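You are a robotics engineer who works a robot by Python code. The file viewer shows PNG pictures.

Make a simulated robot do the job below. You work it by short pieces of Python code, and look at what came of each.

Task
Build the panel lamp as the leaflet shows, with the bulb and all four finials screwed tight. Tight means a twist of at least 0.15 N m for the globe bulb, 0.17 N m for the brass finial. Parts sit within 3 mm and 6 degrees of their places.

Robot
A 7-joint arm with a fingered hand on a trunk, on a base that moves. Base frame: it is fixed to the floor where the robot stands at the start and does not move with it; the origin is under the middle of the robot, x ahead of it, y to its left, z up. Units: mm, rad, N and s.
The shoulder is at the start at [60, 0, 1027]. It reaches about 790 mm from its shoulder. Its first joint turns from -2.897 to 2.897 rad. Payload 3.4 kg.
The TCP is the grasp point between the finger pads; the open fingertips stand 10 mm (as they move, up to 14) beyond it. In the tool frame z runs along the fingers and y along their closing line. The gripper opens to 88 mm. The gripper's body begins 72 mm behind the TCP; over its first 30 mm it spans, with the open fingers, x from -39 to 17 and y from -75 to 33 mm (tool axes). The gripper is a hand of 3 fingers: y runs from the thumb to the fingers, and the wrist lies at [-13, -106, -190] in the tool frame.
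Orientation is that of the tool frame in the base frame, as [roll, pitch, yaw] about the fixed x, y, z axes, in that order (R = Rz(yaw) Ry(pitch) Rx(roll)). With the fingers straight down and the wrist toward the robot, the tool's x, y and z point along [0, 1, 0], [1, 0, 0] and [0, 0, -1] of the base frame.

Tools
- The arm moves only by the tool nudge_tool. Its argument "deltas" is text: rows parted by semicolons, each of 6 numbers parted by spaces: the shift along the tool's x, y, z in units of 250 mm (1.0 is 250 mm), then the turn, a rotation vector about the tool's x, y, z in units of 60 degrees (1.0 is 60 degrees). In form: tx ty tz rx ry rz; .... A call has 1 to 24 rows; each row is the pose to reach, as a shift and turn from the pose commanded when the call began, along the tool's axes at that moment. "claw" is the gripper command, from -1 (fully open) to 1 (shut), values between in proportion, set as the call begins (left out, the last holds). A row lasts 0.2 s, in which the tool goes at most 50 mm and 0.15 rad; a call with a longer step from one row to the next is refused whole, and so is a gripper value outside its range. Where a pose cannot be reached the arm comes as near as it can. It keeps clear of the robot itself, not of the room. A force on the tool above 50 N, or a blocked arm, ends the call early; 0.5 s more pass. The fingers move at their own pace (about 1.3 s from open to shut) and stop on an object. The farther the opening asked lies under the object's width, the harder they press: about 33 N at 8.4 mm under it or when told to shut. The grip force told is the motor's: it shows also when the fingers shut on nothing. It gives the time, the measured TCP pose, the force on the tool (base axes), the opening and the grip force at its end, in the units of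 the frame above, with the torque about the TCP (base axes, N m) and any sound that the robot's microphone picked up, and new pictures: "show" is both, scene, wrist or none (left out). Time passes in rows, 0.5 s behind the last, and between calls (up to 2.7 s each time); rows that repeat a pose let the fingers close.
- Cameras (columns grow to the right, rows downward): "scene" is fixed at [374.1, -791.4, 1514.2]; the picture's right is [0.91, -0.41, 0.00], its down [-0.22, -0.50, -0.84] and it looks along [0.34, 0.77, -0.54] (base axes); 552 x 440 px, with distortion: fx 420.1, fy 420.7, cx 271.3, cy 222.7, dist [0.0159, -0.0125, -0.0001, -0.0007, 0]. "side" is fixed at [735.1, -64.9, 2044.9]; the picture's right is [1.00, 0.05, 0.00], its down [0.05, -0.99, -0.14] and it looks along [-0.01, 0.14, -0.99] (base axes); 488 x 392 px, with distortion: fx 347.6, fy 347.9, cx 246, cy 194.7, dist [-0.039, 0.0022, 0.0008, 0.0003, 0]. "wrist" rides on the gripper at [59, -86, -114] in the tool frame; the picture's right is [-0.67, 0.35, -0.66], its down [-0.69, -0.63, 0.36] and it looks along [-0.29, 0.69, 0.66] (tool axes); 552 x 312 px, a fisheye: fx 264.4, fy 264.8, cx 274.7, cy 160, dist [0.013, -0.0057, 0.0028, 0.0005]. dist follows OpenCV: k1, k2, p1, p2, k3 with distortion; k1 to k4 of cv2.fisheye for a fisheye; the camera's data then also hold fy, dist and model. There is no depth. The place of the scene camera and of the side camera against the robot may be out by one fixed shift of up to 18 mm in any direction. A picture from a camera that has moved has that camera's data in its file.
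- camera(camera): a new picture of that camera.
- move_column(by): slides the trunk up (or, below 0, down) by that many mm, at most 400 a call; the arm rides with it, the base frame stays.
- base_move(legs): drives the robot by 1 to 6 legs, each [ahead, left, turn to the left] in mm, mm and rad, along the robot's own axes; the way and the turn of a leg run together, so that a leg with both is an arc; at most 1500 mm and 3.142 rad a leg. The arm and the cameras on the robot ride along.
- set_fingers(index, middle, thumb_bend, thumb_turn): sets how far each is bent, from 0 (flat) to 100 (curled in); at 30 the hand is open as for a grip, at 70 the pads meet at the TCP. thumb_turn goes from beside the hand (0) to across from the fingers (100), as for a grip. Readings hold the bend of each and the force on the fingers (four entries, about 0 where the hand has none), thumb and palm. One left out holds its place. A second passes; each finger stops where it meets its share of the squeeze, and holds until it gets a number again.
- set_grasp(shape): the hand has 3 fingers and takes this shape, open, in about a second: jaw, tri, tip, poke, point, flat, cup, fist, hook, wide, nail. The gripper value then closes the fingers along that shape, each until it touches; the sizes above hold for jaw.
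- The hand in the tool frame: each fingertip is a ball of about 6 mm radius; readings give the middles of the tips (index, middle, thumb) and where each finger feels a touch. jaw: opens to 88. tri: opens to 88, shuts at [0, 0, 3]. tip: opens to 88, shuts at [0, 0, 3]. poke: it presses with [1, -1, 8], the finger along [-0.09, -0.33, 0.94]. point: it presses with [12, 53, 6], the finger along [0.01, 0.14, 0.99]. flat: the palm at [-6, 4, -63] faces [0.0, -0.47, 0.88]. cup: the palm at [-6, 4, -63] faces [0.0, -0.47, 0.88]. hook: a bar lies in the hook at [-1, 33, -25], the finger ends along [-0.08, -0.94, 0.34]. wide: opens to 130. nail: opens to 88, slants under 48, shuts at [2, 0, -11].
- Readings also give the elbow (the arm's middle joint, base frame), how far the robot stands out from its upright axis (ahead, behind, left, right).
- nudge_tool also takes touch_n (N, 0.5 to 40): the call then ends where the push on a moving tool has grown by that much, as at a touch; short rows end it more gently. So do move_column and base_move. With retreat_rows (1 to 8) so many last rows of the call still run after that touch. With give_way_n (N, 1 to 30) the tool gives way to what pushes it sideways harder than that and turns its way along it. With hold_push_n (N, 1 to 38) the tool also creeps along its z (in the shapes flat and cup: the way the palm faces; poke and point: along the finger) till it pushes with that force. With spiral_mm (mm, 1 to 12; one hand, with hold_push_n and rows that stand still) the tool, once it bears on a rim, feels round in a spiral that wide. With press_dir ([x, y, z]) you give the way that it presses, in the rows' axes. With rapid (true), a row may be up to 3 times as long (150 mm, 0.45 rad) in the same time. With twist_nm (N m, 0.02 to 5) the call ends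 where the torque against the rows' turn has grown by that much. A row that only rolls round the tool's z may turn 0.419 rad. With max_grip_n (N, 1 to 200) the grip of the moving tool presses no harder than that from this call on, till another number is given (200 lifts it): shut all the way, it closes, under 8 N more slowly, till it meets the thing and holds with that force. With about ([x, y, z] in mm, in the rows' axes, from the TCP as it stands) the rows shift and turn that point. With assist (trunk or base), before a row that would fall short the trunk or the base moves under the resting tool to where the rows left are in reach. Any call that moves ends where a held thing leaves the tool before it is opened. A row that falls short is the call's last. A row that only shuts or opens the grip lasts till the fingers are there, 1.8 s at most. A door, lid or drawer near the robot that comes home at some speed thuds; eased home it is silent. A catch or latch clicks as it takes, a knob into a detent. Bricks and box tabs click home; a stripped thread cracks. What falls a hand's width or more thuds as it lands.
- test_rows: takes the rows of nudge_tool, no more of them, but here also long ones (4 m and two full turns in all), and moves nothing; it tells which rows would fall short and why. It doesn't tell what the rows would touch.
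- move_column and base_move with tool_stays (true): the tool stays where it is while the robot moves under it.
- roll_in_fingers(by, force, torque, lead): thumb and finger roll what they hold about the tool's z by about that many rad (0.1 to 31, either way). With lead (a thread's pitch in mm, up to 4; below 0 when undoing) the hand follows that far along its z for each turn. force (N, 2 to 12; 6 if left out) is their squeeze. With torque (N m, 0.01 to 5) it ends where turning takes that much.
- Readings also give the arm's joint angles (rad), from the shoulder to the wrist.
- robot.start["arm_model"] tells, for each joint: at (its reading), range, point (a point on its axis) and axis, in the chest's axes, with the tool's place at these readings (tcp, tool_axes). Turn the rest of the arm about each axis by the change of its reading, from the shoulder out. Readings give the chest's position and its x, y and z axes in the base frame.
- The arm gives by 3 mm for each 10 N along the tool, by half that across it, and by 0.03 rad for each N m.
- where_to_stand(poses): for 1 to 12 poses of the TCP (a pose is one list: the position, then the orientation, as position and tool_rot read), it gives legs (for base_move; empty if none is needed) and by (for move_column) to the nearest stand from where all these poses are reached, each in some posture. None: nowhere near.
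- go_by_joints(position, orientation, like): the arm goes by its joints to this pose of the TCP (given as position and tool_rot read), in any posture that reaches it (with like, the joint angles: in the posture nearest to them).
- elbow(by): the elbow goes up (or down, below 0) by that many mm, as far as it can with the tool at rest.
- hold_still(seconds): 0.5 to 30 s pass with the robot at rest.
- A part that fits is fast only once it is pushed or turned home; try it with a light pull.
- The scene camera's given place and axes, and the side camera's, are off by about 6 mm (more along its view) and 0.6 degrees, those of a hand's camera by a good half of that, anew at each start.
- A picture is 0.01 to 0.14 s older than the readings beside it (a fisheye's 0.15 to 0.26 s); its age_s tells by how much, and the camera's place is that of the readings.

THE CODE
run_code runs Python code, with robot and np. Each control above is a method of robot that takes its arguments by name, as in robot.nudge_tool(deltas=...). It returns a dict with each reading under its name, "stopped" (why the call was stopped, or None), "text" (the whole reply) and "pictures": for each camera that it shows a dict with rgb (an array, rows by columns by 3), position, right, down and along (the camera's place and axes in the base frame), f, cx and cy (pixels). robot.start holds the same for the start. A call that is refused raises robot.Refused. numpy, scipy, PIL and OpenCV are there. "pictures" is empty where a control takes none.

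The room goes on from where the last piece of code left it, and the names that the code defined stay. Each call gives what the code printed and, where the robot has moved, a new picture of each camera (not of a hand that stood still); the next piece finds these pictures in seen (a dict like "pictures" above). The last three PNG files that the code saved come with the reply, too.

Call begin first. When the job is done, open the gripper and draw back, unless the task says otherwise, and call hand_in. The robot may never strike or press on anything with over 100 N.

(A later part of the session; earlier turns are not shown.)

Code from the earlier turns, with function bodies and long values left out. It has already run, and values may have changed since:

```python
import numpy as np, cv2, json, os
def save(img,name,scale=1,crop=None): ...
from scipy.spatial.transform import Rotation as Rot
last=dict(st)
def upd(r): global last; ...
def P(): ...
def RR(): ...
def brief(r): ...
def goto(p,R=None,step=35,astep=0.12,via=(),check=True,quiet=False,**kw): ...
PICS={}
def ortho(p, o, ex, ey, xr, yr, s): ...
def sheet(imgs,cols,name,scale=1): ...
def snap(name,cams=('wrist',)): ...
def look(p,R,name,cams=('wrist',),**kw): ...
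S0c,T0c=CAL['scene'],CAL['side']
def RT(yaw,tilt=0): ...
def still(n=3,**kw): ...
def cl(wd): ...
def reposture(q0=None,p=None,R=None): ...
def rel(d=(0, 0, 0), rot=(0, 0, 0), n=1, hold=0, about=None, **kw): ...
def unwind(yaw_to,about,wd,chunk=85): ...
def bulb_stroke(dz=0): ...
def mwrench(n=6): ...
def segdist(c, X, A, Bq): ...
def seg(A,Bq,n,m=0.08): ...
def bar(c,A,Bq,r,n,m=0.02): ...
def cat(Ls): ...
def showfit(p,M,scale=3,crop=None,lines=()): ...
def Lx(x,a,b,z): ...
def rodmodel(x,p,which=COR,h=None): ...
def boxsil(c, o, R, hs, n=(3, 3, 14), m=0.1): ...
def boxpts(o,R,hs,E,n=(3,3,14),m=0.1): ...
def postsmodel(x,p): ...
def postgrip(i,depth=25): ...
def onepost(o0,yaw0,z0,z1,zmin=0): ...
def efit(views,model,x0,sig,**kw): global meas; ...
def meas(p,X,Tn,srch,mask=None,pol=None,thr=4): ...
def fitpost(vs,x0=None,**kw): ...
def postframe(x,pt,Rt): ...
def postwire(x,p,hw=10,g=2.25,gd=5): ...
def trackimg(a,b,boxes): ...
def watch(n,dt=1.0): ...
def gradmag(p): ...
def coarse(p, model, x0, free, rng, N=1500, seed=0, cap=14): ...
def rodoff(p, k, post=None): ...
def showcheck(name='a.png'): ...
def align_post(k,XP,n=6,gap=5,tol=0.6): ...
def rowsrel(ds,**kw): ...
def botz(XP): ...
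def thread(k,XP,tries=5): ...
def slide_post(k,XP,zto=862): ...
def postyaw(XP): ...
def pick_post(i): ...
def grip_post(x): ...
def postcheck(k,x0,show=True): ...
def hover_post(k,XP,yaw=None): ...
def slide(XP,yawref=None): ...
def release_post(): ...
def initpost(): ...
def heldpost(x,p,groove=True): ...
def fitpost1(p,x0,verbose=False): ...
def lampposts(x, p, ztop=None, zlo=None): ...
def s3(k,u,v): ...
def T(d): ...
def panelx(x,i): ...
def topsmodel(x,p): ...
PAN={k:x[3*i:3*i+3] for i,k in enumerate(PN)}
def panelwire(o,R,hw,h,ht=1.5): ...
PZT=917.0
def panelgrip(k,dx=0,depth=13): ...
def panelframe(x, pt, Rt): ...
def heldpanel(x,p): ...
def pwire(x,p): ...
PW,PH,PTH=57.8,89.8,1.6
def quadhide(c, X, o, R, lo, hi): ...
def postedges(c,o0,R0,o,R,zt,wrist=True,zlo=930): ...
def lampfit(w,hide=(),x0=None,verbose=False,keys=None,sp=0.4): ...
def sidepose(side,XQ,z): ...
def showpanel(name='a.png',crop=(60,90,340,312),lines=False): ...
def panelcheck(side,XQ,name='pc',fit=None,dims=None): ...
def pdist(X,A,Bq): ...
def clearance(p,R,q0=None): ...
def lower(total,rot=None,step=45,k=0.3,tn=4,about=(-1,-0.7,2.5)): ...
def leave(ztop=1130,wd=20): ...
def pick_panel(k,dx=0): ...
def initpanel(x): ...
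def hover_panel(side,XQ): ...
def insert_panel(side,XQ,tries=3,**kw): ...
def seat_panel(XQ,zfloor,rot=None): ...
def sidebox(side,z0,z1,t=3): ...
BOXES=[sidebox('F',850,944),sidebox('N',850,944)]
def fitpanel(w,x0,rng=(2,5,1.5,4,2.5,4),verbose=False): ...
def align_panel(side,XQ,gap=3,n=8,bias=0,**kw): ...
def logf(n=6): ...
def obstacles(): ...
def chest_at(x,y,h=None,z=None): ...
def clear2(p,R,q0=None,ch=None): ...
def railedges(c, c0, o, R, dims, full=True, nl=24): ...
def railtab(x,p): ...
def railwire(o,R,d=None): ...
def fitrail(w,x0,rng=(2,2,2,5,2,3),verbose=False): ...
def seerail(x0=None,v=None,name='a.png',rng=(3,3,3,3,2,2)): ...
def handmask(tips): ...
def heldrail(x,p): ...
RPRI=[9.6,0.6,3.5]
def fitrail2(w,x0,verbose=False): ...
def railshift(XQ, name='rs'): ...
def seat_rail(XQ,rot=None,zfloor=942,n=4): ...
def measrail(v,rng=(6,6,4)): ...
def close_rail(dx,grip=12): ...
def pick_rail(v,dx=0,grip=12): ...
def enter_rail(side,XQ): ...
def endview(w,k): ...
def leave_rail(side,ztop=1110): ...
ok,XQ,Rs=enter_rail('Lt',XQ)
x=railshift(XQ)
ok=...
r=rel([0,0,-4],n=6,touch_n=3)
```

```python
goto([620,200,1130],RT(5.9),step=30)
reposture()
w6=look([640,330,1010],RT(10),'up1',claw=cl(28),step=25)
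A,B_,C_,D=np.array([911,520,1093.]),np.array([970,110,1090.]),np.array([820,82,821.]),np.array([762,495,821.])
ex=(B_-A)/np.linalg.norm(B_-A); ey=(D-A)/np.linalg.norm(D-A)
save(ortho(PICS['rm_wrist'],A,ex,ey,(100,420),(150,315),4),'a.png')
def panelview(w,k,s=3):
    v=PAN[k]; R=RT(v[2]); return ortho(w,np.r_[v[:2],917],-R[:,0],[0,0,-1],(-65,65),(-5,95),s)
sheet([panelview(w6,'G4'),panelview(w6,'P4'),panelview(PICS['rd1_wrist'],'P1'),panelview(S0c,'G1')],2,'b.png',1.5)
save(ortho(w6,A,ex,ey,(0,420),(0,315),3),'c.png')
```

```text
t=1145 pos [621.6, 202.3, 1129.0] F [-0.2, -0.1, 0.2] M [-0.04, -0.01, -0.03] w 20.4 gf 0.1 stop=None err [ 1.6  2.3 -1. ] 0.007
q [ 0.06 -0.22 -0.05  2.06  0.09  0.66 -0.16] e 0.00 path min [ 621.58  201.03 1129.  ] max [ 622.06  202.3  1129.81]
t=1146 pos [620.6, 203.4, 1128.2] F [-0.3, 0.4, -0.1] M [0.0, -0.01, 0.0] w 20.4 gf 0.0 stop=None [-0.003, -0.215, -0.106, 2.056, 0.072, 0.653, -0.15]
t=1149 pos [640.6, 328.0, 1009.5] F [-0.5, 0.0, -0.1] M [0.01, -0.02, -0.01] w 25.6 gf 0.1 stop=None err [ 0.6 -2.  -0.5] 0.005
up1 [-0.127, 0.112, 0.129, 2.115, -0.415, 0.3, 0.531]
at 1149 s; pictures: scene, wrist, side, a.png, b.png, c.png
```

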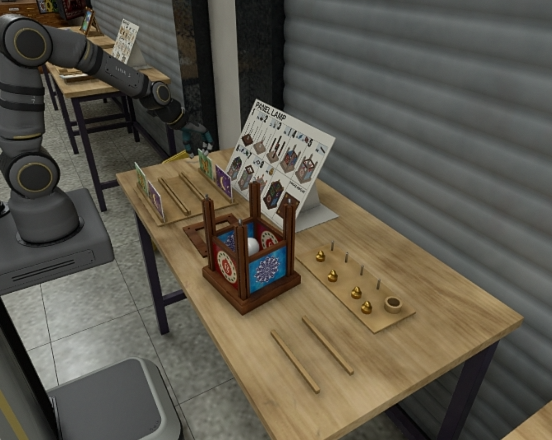

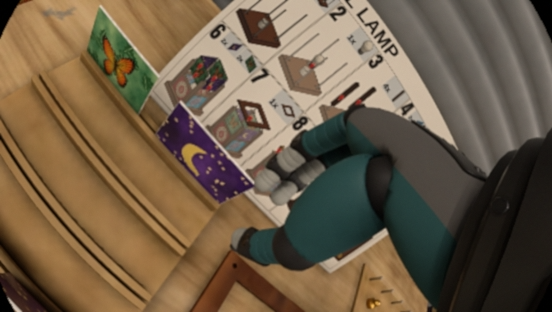

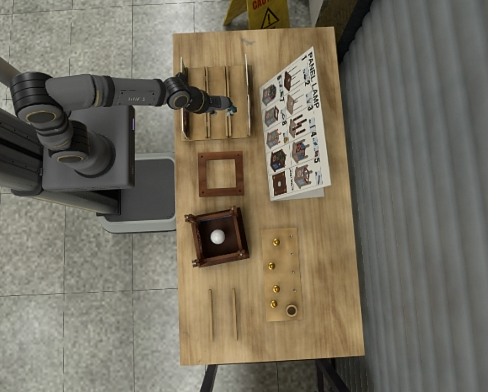

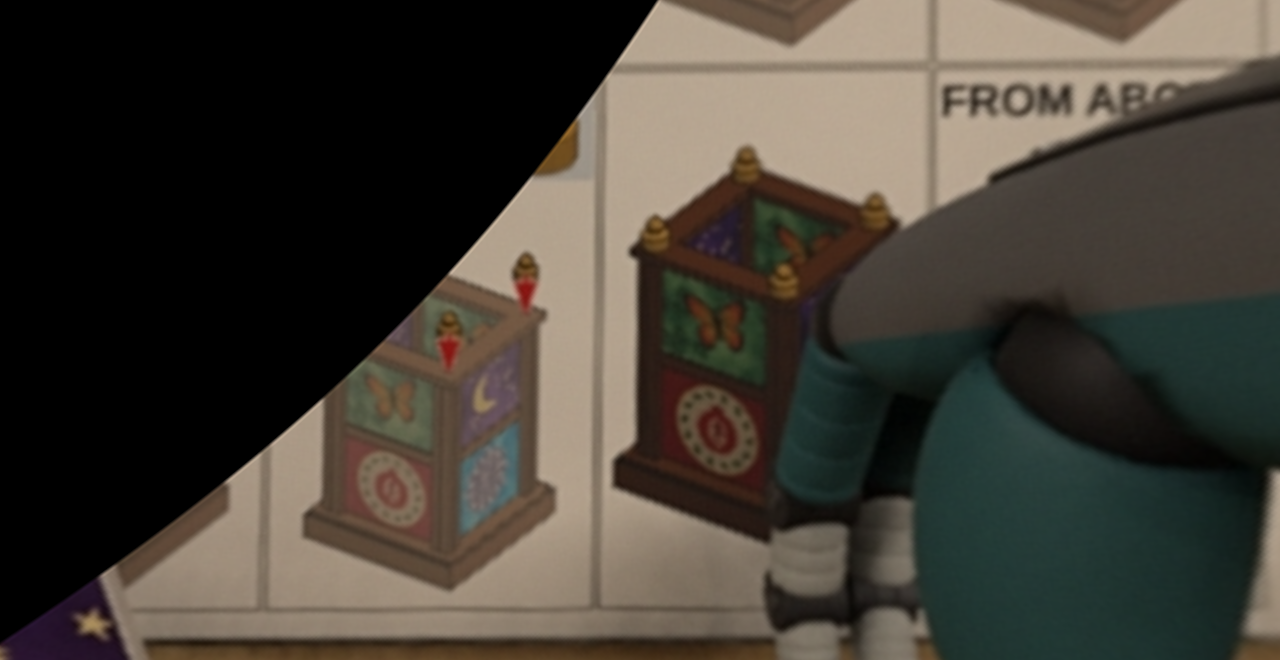

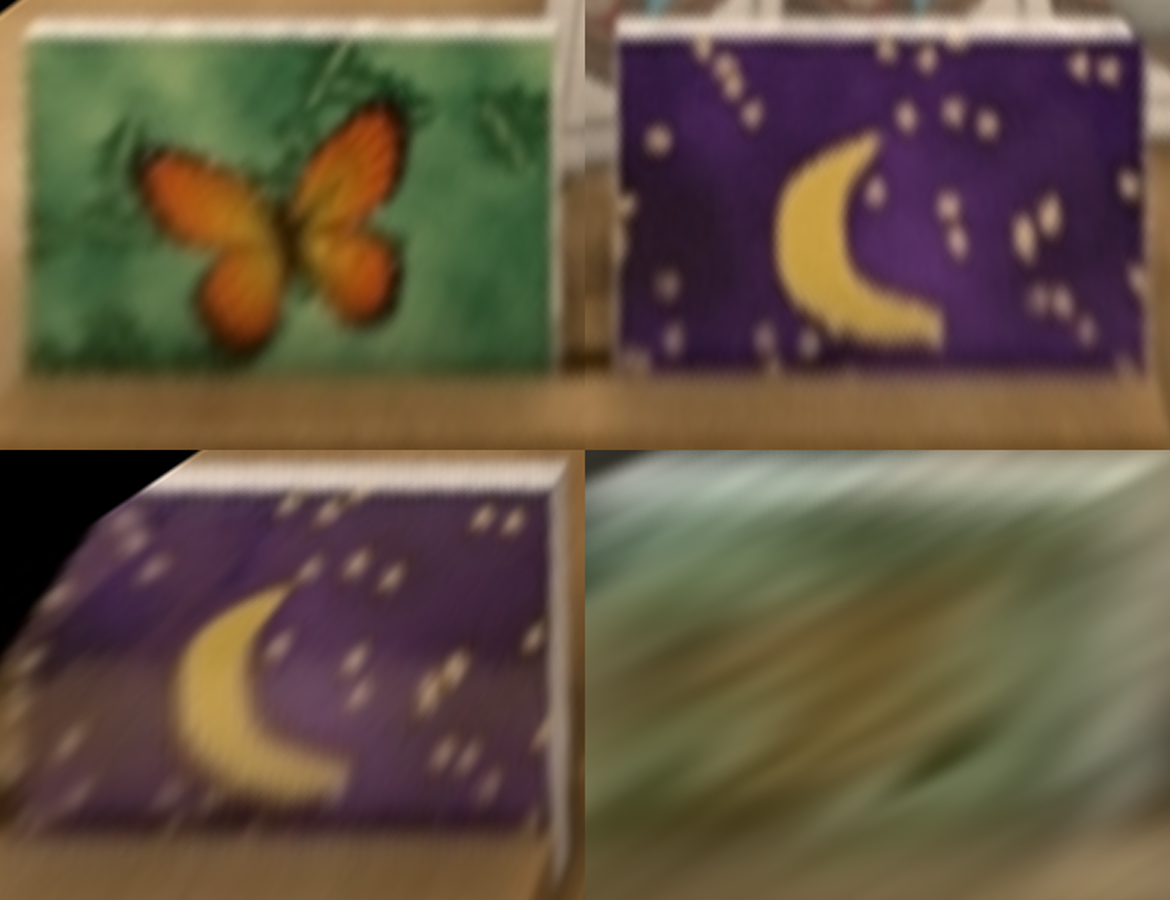

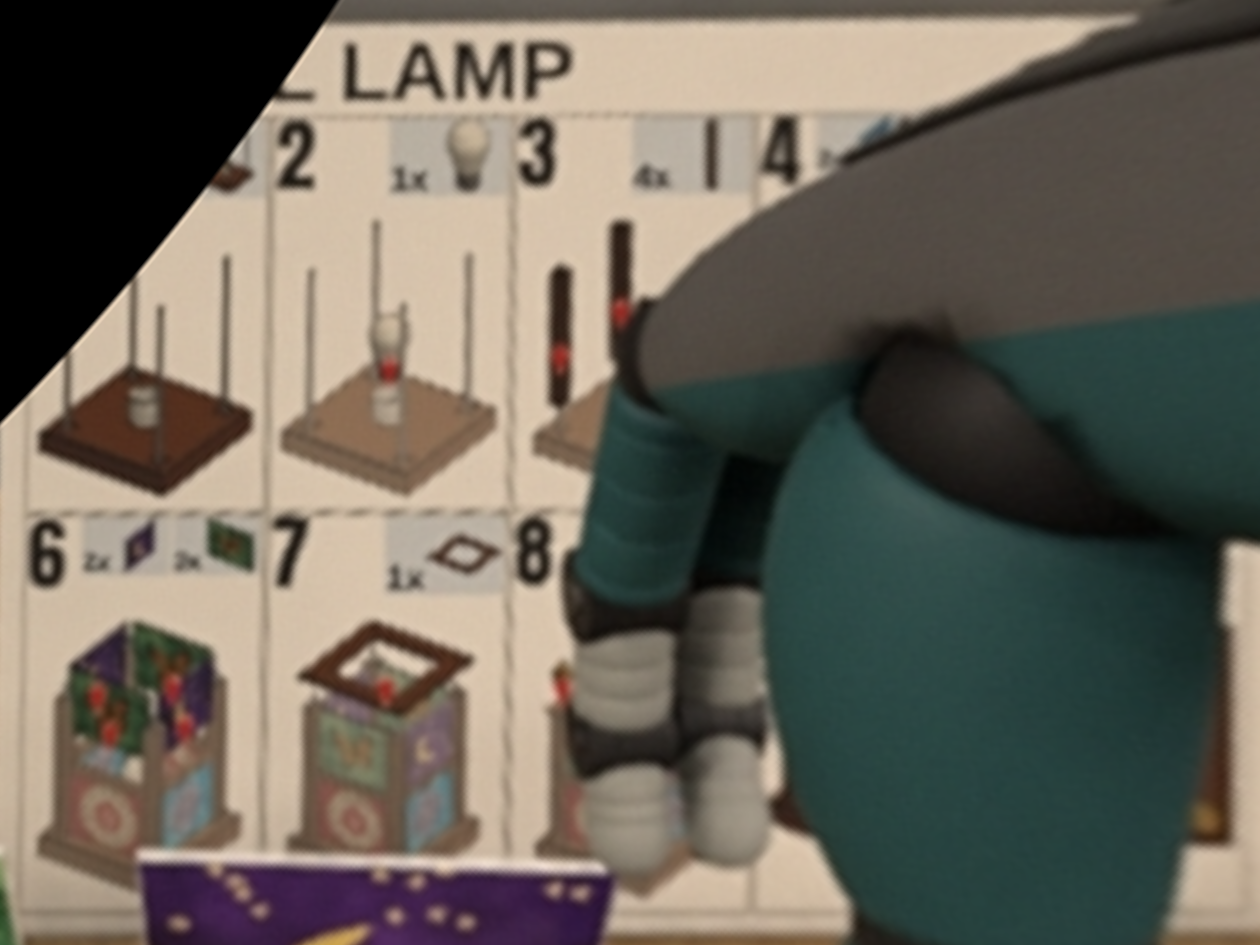

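```python
def pick_panel(k,dx=0):
    pg,Rg=panelgrip(k,dx)
    goto(pg+[0,0,55],Rg,claw=cl(28),via=[(np.r_[pg[:2],max(1010,min(P()[2],1100))],Rg)])
    r=goto(pg,Rg,step=10,touch_n=3)
    assert not r['stopped']
    upd(robot.hold_still(seconds=0.5)); w=snap('q0'); v=PAN[k]
    Rl=w['R'].T@RT(v[2]); x0=np.r_[w['R'].T@(np.r_[v[:2],PZT-PH]-w['tcp']),np.degrees(Rot.from_matrix(Rl).as_rotvec())]
    print('panel in tool by reading',x0)
    rel(RR()@[x0[0]-(dx-1),x0[1]+0.0,x0[2]-(PH-13)],hold=1)
    still(3,claw=cl(12),max_grip_n=200)
    for i in range(2):
        r=still(6,claw=0.99); print(brief(r),r['mean force'],r['finger forces'],r['fingertips'])
        if not r['stopped']: break
    assert r['finger forces'][4]>10
    rel([0,0,30],n=8,hold=2)
    goto(P()+[0,0,110],Rg,step=20)
    return np.array([dx-1,-5,75.5,4,0,0.])
XQ=pick_panel('P4',dx=2); XQ=initpanel(XQ); print(XQ,last['fingertips'])
goto([690,320,1175],RR(),step=25)
p_,R_=sidepose('Lt',XQ,1095); goto(p_,R_,step=25); print(last['joint angles'])
XQ=initpanel(XQ)
hover_panel('Lt',XQ)
ok,XQ=insert_panel('Lt',XQ); print(ok,XQ,last['fingertips'],fitpanel.n); showpanel()
```

```text
t=1151 pos [729.2, 370.7, 959.8] F [0.5, -0.6, 0.6] M [0.02, 0.0, -0.03] w 25.7 gf 0.1 stop=None err [ 2.  -0.2  0.8] 0.005
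t=1154 pos [726.4, 371.5, 905.0] F [0.5, 0.7, -0.4] M [0.0, 0.0, 0.02] w 25.7 gf 0.0 stop=None err [-0.8  0.6  1. ] 0.004
panel in tool by reading [-0.84  1.38 77.73  0.01 -0.2  -0.08]
t=1155 pos [728.2, 370.0, 903.1] F [-0.5, 0.3, -0.4] M [0.01, 0.01, -0.03] w 25.7 gf 0.1 stop=None  
t=1158 pos [728.5, 370.0, 903.0] F [0.7, 0.2, -0.6] M [0.0, -0.07, 0.01] w 0.1 gf 33.0 stop=None [0.53, 0.08, -0.13] [19.7, 10.7, 0.1, 0.1, 29.7, 0.0] [[4.6, 2.9, 2.7], [-9.9, 3.2, 3.2], [0.3, -5.2, 1.1]]
t=1160 pos [727.8, 369.3, 933.3] F [-0.3, 0.1, -0.4] M [0.01, 0.0, 0.01] w 0.1 gf 33.3 stop=None [-0.15, -0.07, -0.91] 
t=1162 pos [727.9, 369.9, 1044.2] F [0.0, -0.1, -0.6] M [0.03, -0.01, -0.02] w 0.1 gf 33.0 stop=None err [0.1 0.6 0.9] 0.004
fit [ 0.93 -6.59 74.81  4.65 -0.96  1.77] +- [0.14 0.12 0.28 0.11 0.16 0.14] n 85 med 0.10 px
fit [ 0.93 -6.59 74.81  4.65 -0.96  1.77] +- [0.14 0.12 0.28 0.11 0.16 0.14] n 84 med 0.10 px
fit [ 0.93 -6.59 74.81  4.65 -0.96  1.77] +- [0.15 0.12 0.28 0.11 0.16 0.14] n 84 med 0.10 px
[ 0.93 -6.59 74.81  4.65 -0.96  1.77] [[4.3, 4.1, 2.5], [-7.7, 3.1, 2.6], [0.5, -5.5, 1.5]]
t=1164 pos [689.8, 320.4, 1176.1] F [-0.6, -0.2, -0.6] M [0.0, 0.0, 0.02] w 0.1 gf 33.1 stop=None err [-0.2  0.4  1.1] 0.002
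t=1167 pos [629.2, 7.9, 1171.1] F [0.0, -0.9, -0.2] M [0.03, 0.02, -0.02] w 0.1 gf 33.0 stop=None err [-3.2  0.2  1. ] 0.006
[0.265, 0.047, -0.01, 1.681, -0.716, 1.147, 1.347]
fit [ 2.31 -9.24 72.1   5.26 -1.57  2.57] +- [0.24 0.15 0.32 0.14 0.28 0.23] n 86 med 0.22 px
fit [ 2.32 -9.25 72.08  5.25 -1.56  2.56] +- [0.24 0.15 0.32 0.14 0.27 0.22] n 86 med 0.22 px
fit [ 2.34 -9.26 72.07  5.25 -1.54  2.54] +- [0.23 0.15 0.32 0.14 0.27 0.22] n 86 med 0.21 px
t=1168 pos [632.6, 5.6, 1155.7] F [0.1, 0.8, -0.7] M [0.0, 0.05, 0.0] w 0.1 gf 32.9 stop=None err [ 1.6  0.5 -1.9] 0.002
t=1170 pos [630.6, 4.1, 1137.0] F [0.9, 0.1, 0.0] M [0.02, 0.0, -0.02] w 0.1 gf 32.3 stop=None err [-0.4 -1.   0.4] 0.002
held [ 1.45 -9.06 72.94  5.65 -1.95  3.02] | need along,across,down [ 0.15 -0.82 21.04] turn [-0.43  0.47 -0.54] | lamp [ 648.5   -54.55   13.9  1043.  ] span 131.2 n 145
t=1172 pos [631.2, 5.3, 1119.8] F [0.0, -0.2, -0.5] M [-0.02, -0.02, -0.01] w 0.1 gf 33.3 stop=None  
held [-0.45 -8.8  73.75  5.87 -2.03  2.98] | need along,across,down [ 1.78 -1.21  2.31] turn [-0.36  0.02  0.08] | lamp [ 649.46  -54.19   13.92 1043.21] span 130.7 n 144
t=1172 pos [631.9, 7.4, 1119.0] F [0.0, 0.5, -0.2] M [0.03, -0.01, 0.01] w 0.1 gf 32.7 stop=None  
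held [ 0.03 -8.8  74.55  6.38 -1.9   1.65] | need along,across,down [-0.69 -0.32  1.27] turn [-0.83  0.05  1.51] | lamp [ 648.34  -54.05   13.8  1043.11] span 130.5 n 138
t=1173 pos [630.8, 7.2, 1121.3] F [0.2, 0.1, -0.6] M [-0.03, 0.03, 0.02] w 0.1 gf 33.4 stop=None  
held [-0.42 -8.83 74.4   6.29 -2.01  2.56] | need along,across,down [-0.36  0.74  2.85] turn [-0.01 -0.05 -0.19] | lamp [ 648.05  -55.02   13.39 1043.3 ] span 131.0 n 142
t=1174 pos [631.6, 7.8, 1120.9] F [0.2, -0.3, -0.5] M [0.01, -0.01, 0.0] w 0.1 gf 32.4 stop=None  
held [-0.42 -8.86 74.35  6.3  -2.04  2.56] | need along,across,down [0.21 0.1  2.88] turn [-0.07 -0.02 -0.66] | lamp [ 649.53  -54.65   13.91 1042.94] span 130.7 n 146
t=1175 pos [630.3, 6.1, 1121.0] F [0.5, 0.2, -0.6] M [0.04, 0.01, 0.02] w 0.1 gf 33.4 stop=None  
held [-0.39 -8.91 74.35  6.32 -2.    2.53] | need along,across,down [0.58 0.2  3.55] turn [-0.07  0.   -0.14] | lamp [ 648.71  -55.41   13.83 1042.88] span 130.5 n 149
t=1177 pos [631.3, 5.6, 1108.5] F [0.0, 0.2, -1.1] M [0.04, 0.02, 0.0] w 0.1 gf 32.8 stop=None  
sunk 9.0
held [-1.81 -9.34 74.59  6.68 -3.04  2.92] | need along,across,down [  1.68  -0.64 -10.48] turn [-0.38  0.96 -0.62] | lamp [ 648.91  -54.78   14.   1042.93] span 130.6 n 134
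True [-1.81 -9.34 74.59  6.68 -3.04  2.92] [[5.5, 2.6, 3.3], [-10.6, 2.3, 2.0], [-0.1, -6.3, 1.2]] 81
at 1177 s; pictures: scene, wrist, side, c.png, a.png
```

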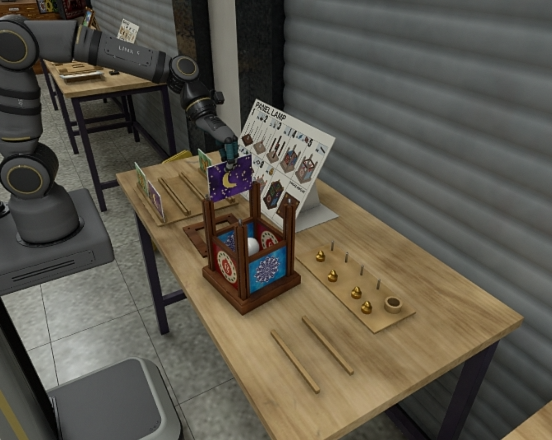

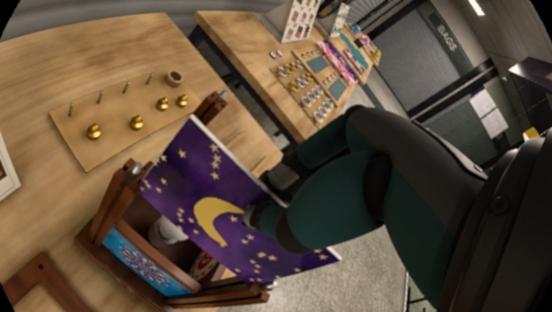

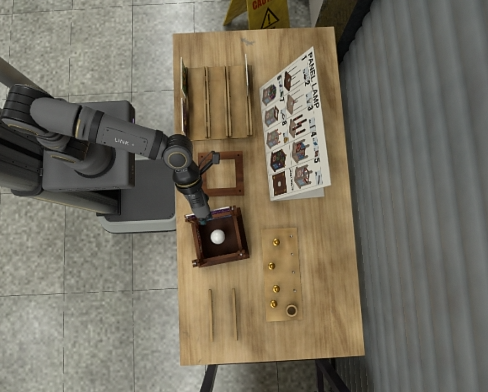

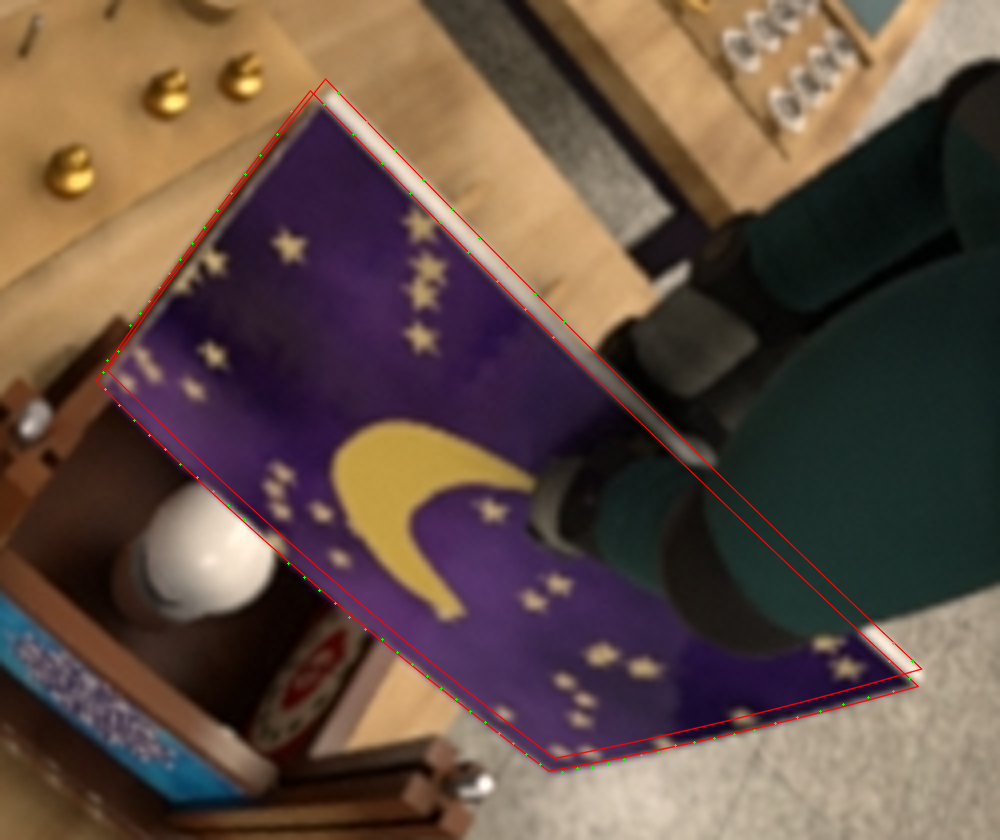

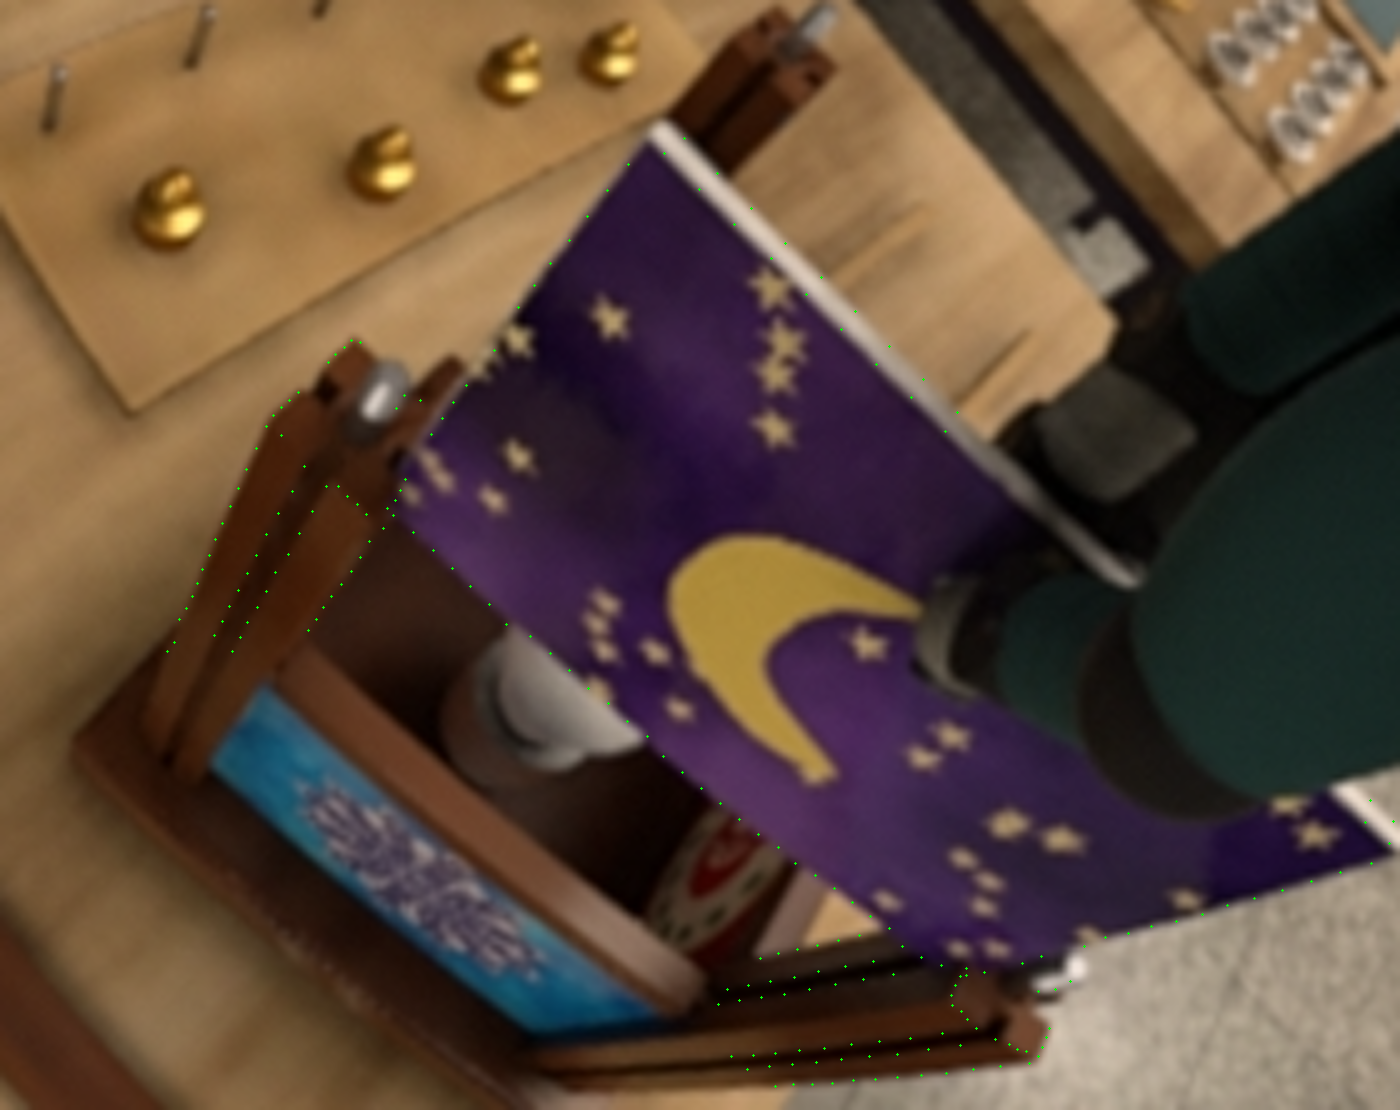

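```python
XQ,e,Rs,rv=panelcheck('Lt',XQ)
rel(Rs@[e[0]*0.7,e[1]*0.5,0],rot=rv*0.7,about=XQ[:3],hold=1)
ok=seat_panel(XQ,952); print(ok)
if ok:
    save(snap('seatU')['rgb'],'a.png',4,(60,80,380,312)); leave(1120); BOXES[2]=sidebox('Lt',852,1043,5)
```

```text
held [-1.82 -9.3  74.58  6.66 -3.05  2.93] | need along,across,down [  1.7   -0.66 -10.45] turn [-0.36  0.97 -0.61] | lamp [ 648.9   -54.8    13.99 1042.91] span 130.5 n 135
t=1178 pos [630.8, 7.5, 1109.2] F [-0.4, -0.2, -0.5] M [0.04, 0.01, 0.0] w 0.1 gf 32.6 stop=None  
t=1180 pos [631.7, 7.2, 1072.9] F [0.8, -0.9, 0.1] M [-0.01, -0.01, -0.03] w 0.1 gf 33.3 stop=None [0.11, -0.16, -0.58] 
t=1182 pos [631.3, 7.4, 1038.2] F [-0.1, 0.7, 0.4] M [0.01, -0.01, -0.05] w 0.1 gf 33.4 stop=None [0.14, 0.29, -0.41] 
t=1184 pos [631.3, 7.5, 1028.6] F [-0.2, -0.9, 0.7] M [-0.01, 0.01, -0.03] w 0.1 gf 32.8 stop=stopped in row 6: the force on the tool changed by as much as was asked; the commanded pose now lies on the row's line, as far along as the tool got  ["stopped in row 6: the force on the tool changed by as much as was asked; the commanded pose now lies on the row's line, as far along as the tool got"]
TCP z 1028.6 expected 1026.5842331617282
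True
t=1191 pos [630.8, 8.4, 1121.0] F [-0.8, 0.9, 0.1] M [-0.02, 0.02, -0.01] w 22.0 gf 0.1 stop=None err [-0.7 -0.1  1. ] 0.000
at 1191 s; pictures: scene, wrist, side, a.png
```

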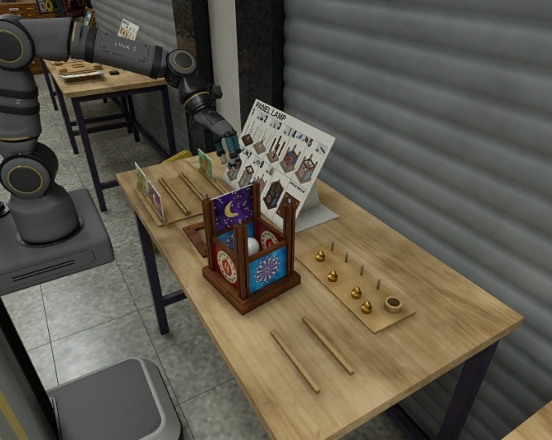

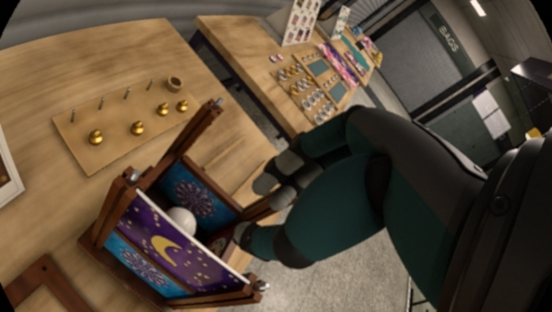

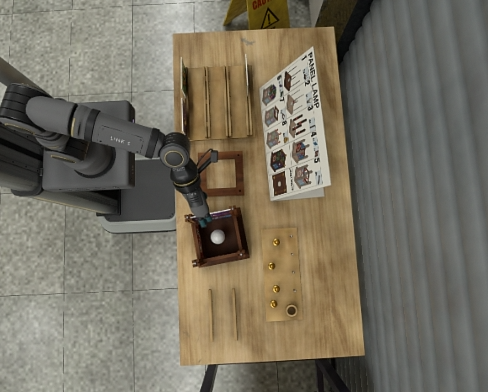

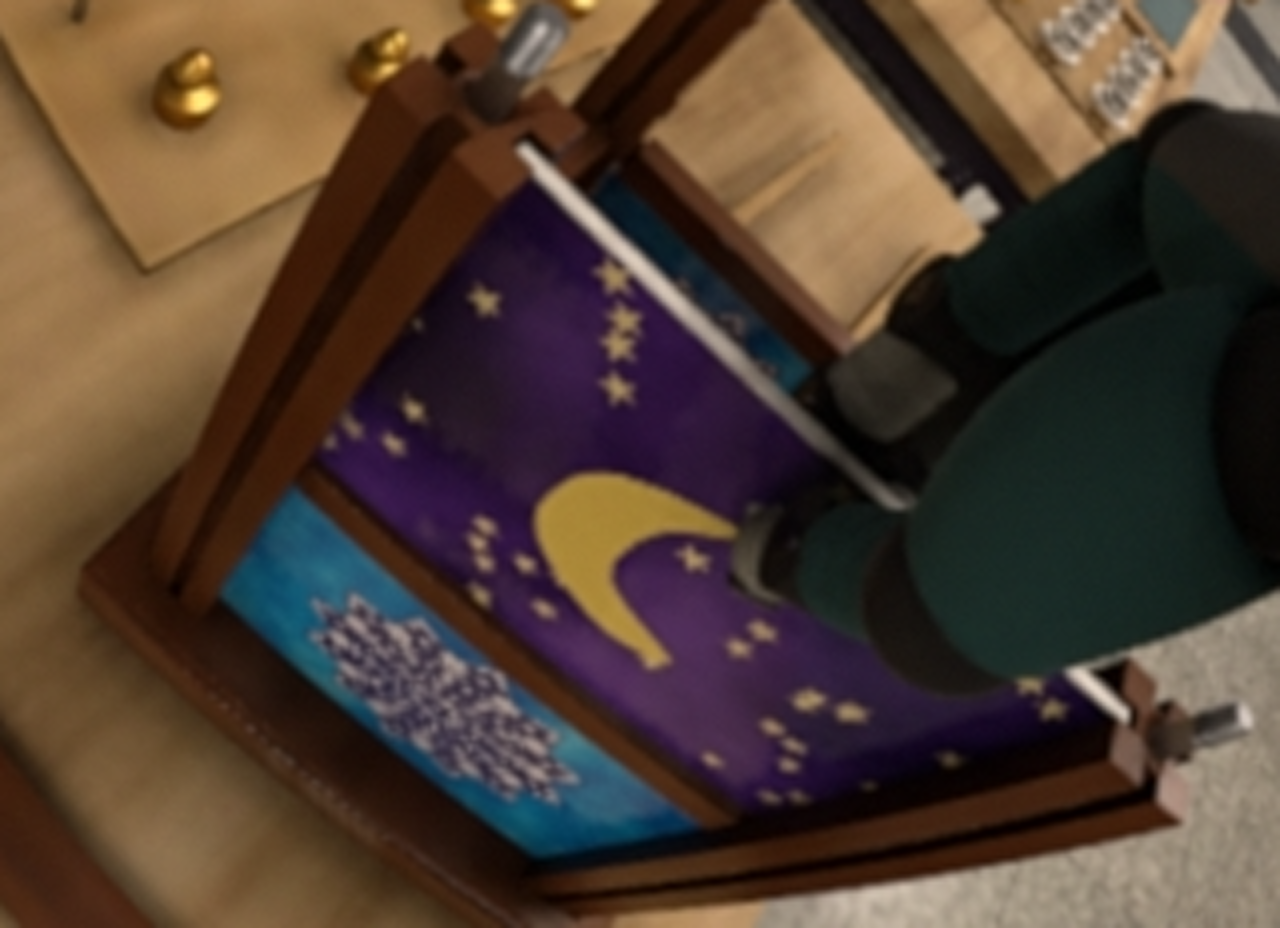

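```python
goto([650,330,1120],RT(5.9),step=30)
reposture()
XQ=pick_panel('G4',dx=2); XQ=initpanel(XQ); print(XQ,last['fingertips'])
goto([690,400,1175],RR(),step=25)
p_,R_=sidepose('F',XQ,1095); goto(p_,R_,step=25); print(last['joint angles'])
XQ=initpanel(XQ)
hover_panel('F',XQ)
ok,XQ=insert_panel('F',XQ); print(ok,XQ,last['fingertips'],fitpanel.n); showpanel()
print(clear2(*sidepose('F',XQ,952)))
```

```text
t=1194 pos [651.6, 329.9, 1116.7] F [0.8, -0.1, -0.8] M [0.0, -0.02, -0.01] w 22.0 gf 0.1 stop=None err [ 1.6 -0.1 -3.3] 0.009
q [-0.27 -0.    0.    1.88 -0.28  0.65  0.45] e 0.00 path min [ 651.6   328.93 1116.7 ] max [ 652.61  329.9  1118.  ]
t=1195 pos [653.1, 328.6, 1116.8] F [0.2, -0.2, -0.4] M [-0.01, -0.02, 0.03] w 22.0 gf 0.1 stop=None [-0.105, -0.002, 0.166, 1.878, -0.279, 0.653, 0.442]
t=1198 pos [710.4, 522.6, 957.8] F [0.6, 0.6, 0.0] M [-0.01, 0.03, -0.02] w 29.1 gf 0.1 stop=None err [-1.5  2.4 -1.2] 0.008
t=1201 pos [711.9, 519.0, 904.8] F [0.1, 0.0, 0.9] M [-0.01, -0.04, 0.0] w 29.1 gf 0.1 stop=None err [ 0.  -1.2  0.8] 0.004
panel in tool by reading [ 1.99  0.42 77.14  0.03 -0.04  0.13]
t=1202 pos [711.7, 520.0, 905.0] F [0.5, -0.2, 0.2] M [0.01, -0.03, 0.03] w 29.1 gf 0.1 stop=None  
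t=1205 pos [711.2, 520.1, 904.5] F [-0.9, 0.1, -0.1] M [0.02, 0.0, 0.04] w 0.0 gf 32.9 stop=None [0.27, 0.11, 0.13] [19.5, 12.6, 0.1, 0.1, 31.5, 0.1] [[5.2, 5.0, 3.4], [-10.3, 5.2, 2.5], [-0.6, -3.9, 1.9]]
t=1207 pos [711.5, 519.4, 934.8] F [0.0, 0.1, 0.1] M [0.0, -0.01, -0.01] w 0.0 gf 32.9 stop=None [0.15, -0.45, -0.78] 
t=1209 pos [712.1, 519.8, 1044.8] F [0.5, -0.1, -0.8] M [0.0, 0.02, 0.0] w 0.0 gf 33.2 stop=None err [0.6 0.4 0. ] 0.003
fit [ 0.02 -3.47 75.8   2.85 -0.49  1.91] +- [0.12 0.12 0.23 0.09 0.13 0.14] n 87 med 0.12 px
fit [ 0.02 -3.47 75.81  2.85 -0.49  1.91] +- [0.12 0.12 0.23 0.09 0.13 0.14] n 87 med 0.12 px
fit [ 0.02 -3.47 75.8   2.85 -0.49  1.91] +- [0.12 0.12 0.23 0.09 0.13 0.14] n 87 med 0.12 px
[ 0.02 -3.47 75.8   2.85 -0.49  1.91] [[5.2, 5.0, 3.4], [-10.3, 5.2, 2.5], [-0.6, -3.9, 1.9]]
t=1212 pos [691.2, 399.1, 1175.4] F [-0.6, -0.4, -1.0] M [-0.01, 0.0, 0.02] w 0.0 gf 33.0 stop=None err [ 1.2 -0.9  0.4] 0.002
t=1216 pos [710.9, -39.4, 1170.1] F [0.7, -0.6, -0.5] M [0.0, 0.02, -0.01] w 0.0 gf 33.1 stop=None err [-1.9  0.2 -0.8] 0.006
[0.703, 0.471, -0.028, 1.105, 0.595, 1.161, -1.019]
fit [-1.13 -4.3  76.11  3.62 -1.53  2.8 ] +- [0.12 0.12 0.21 0.08 0.13 0.13] n 90 med 0.10 px
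fit [-1.13 -4.3  76.11  3.62 -1.53  2.8 ] +- [0.12 0.12 0.21 0.08 0.13 0.13] n 90 med 0.10 px
fit [-1.13 -4.3  76.11  3.62 -1.53  2.8 ] +- [0.12 0.12 0.21 0.08 0.13 0.13] n 90 med 0.10 px
t=1218 pos [714.1, -37.7, 1162.2] F [-0.6, 0.1, -0.4] M [-0.03, -0.05, 0.01] w 0.0 gf 33.2 stop=None err [1.5 2.1 1. ] 0.008
t=1220 pos [711.4, -40.4, 1140.3] F [0.2, 0.1, -0.5] M [-0.02, -0.01, 0.01] w 0.0 gf 32.8 stop=None err [-1.2 -0.6  0.1] 0.011
held [-1.09 -4.5  76.1   3.72 -1.54  2.72] | need along,across,down [ 0.3   1.47 20.29] turn [ 0.12 -0.19  0.27] | lamp [ 650.42  -53.32   13.98 1043.4 ] span 131.1 n 120
t=1222 pos [711.4, -40.3, 1122.2] F [-0.3, 0.1, 0.5] M [-0.05, 0.0, 0.0] w 0.0 gf 33.2 stop=None  
held [-1.19 -4.44 76.32  3.8  -1.6   2.79] | need along,across,down [0.59 0.36 2.49] turn [ 0.11 -0.18  0.26] | lamp [ 649.26  -53.35   13.94 1043.2 ] span 130.7 n 107
t=1223 pos [711.0, -40.3, 1109.0] F [0.3, 0.4, -0.8] M [0.02, -0.04, -0.02] w 0.0 gf 33.2 stop=None  
sunk 10.7
held [-1.   -3.82 76.33  3.28 -1.4   2.95] | need along,across,down [ 0.85 -0.28 -8.9 ] turn [ 0.64 -0.43 -0.11] | lamp [ 648.85  -53.92   14.15 1041.34] span 130.3 n 104
True [-1.   -3.82 76.33  3.28 -1.4   2.95] [[4.7, 4.0, 3.4], [-9.9, 4.3, 3.7], [-0.6, -3.9, 1.9]] 88
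({'cam': '68 rods', 'palm': '46 rods'}, 0.0, array([ 0.76,  0.56,  0.05,  1.44,  0.74,  0.84, -1.34]), 'elbow', array([ 363.,   82., 1309.]))
at 1223 s; pictures: scene, wrist, side, c.png, a.png
```

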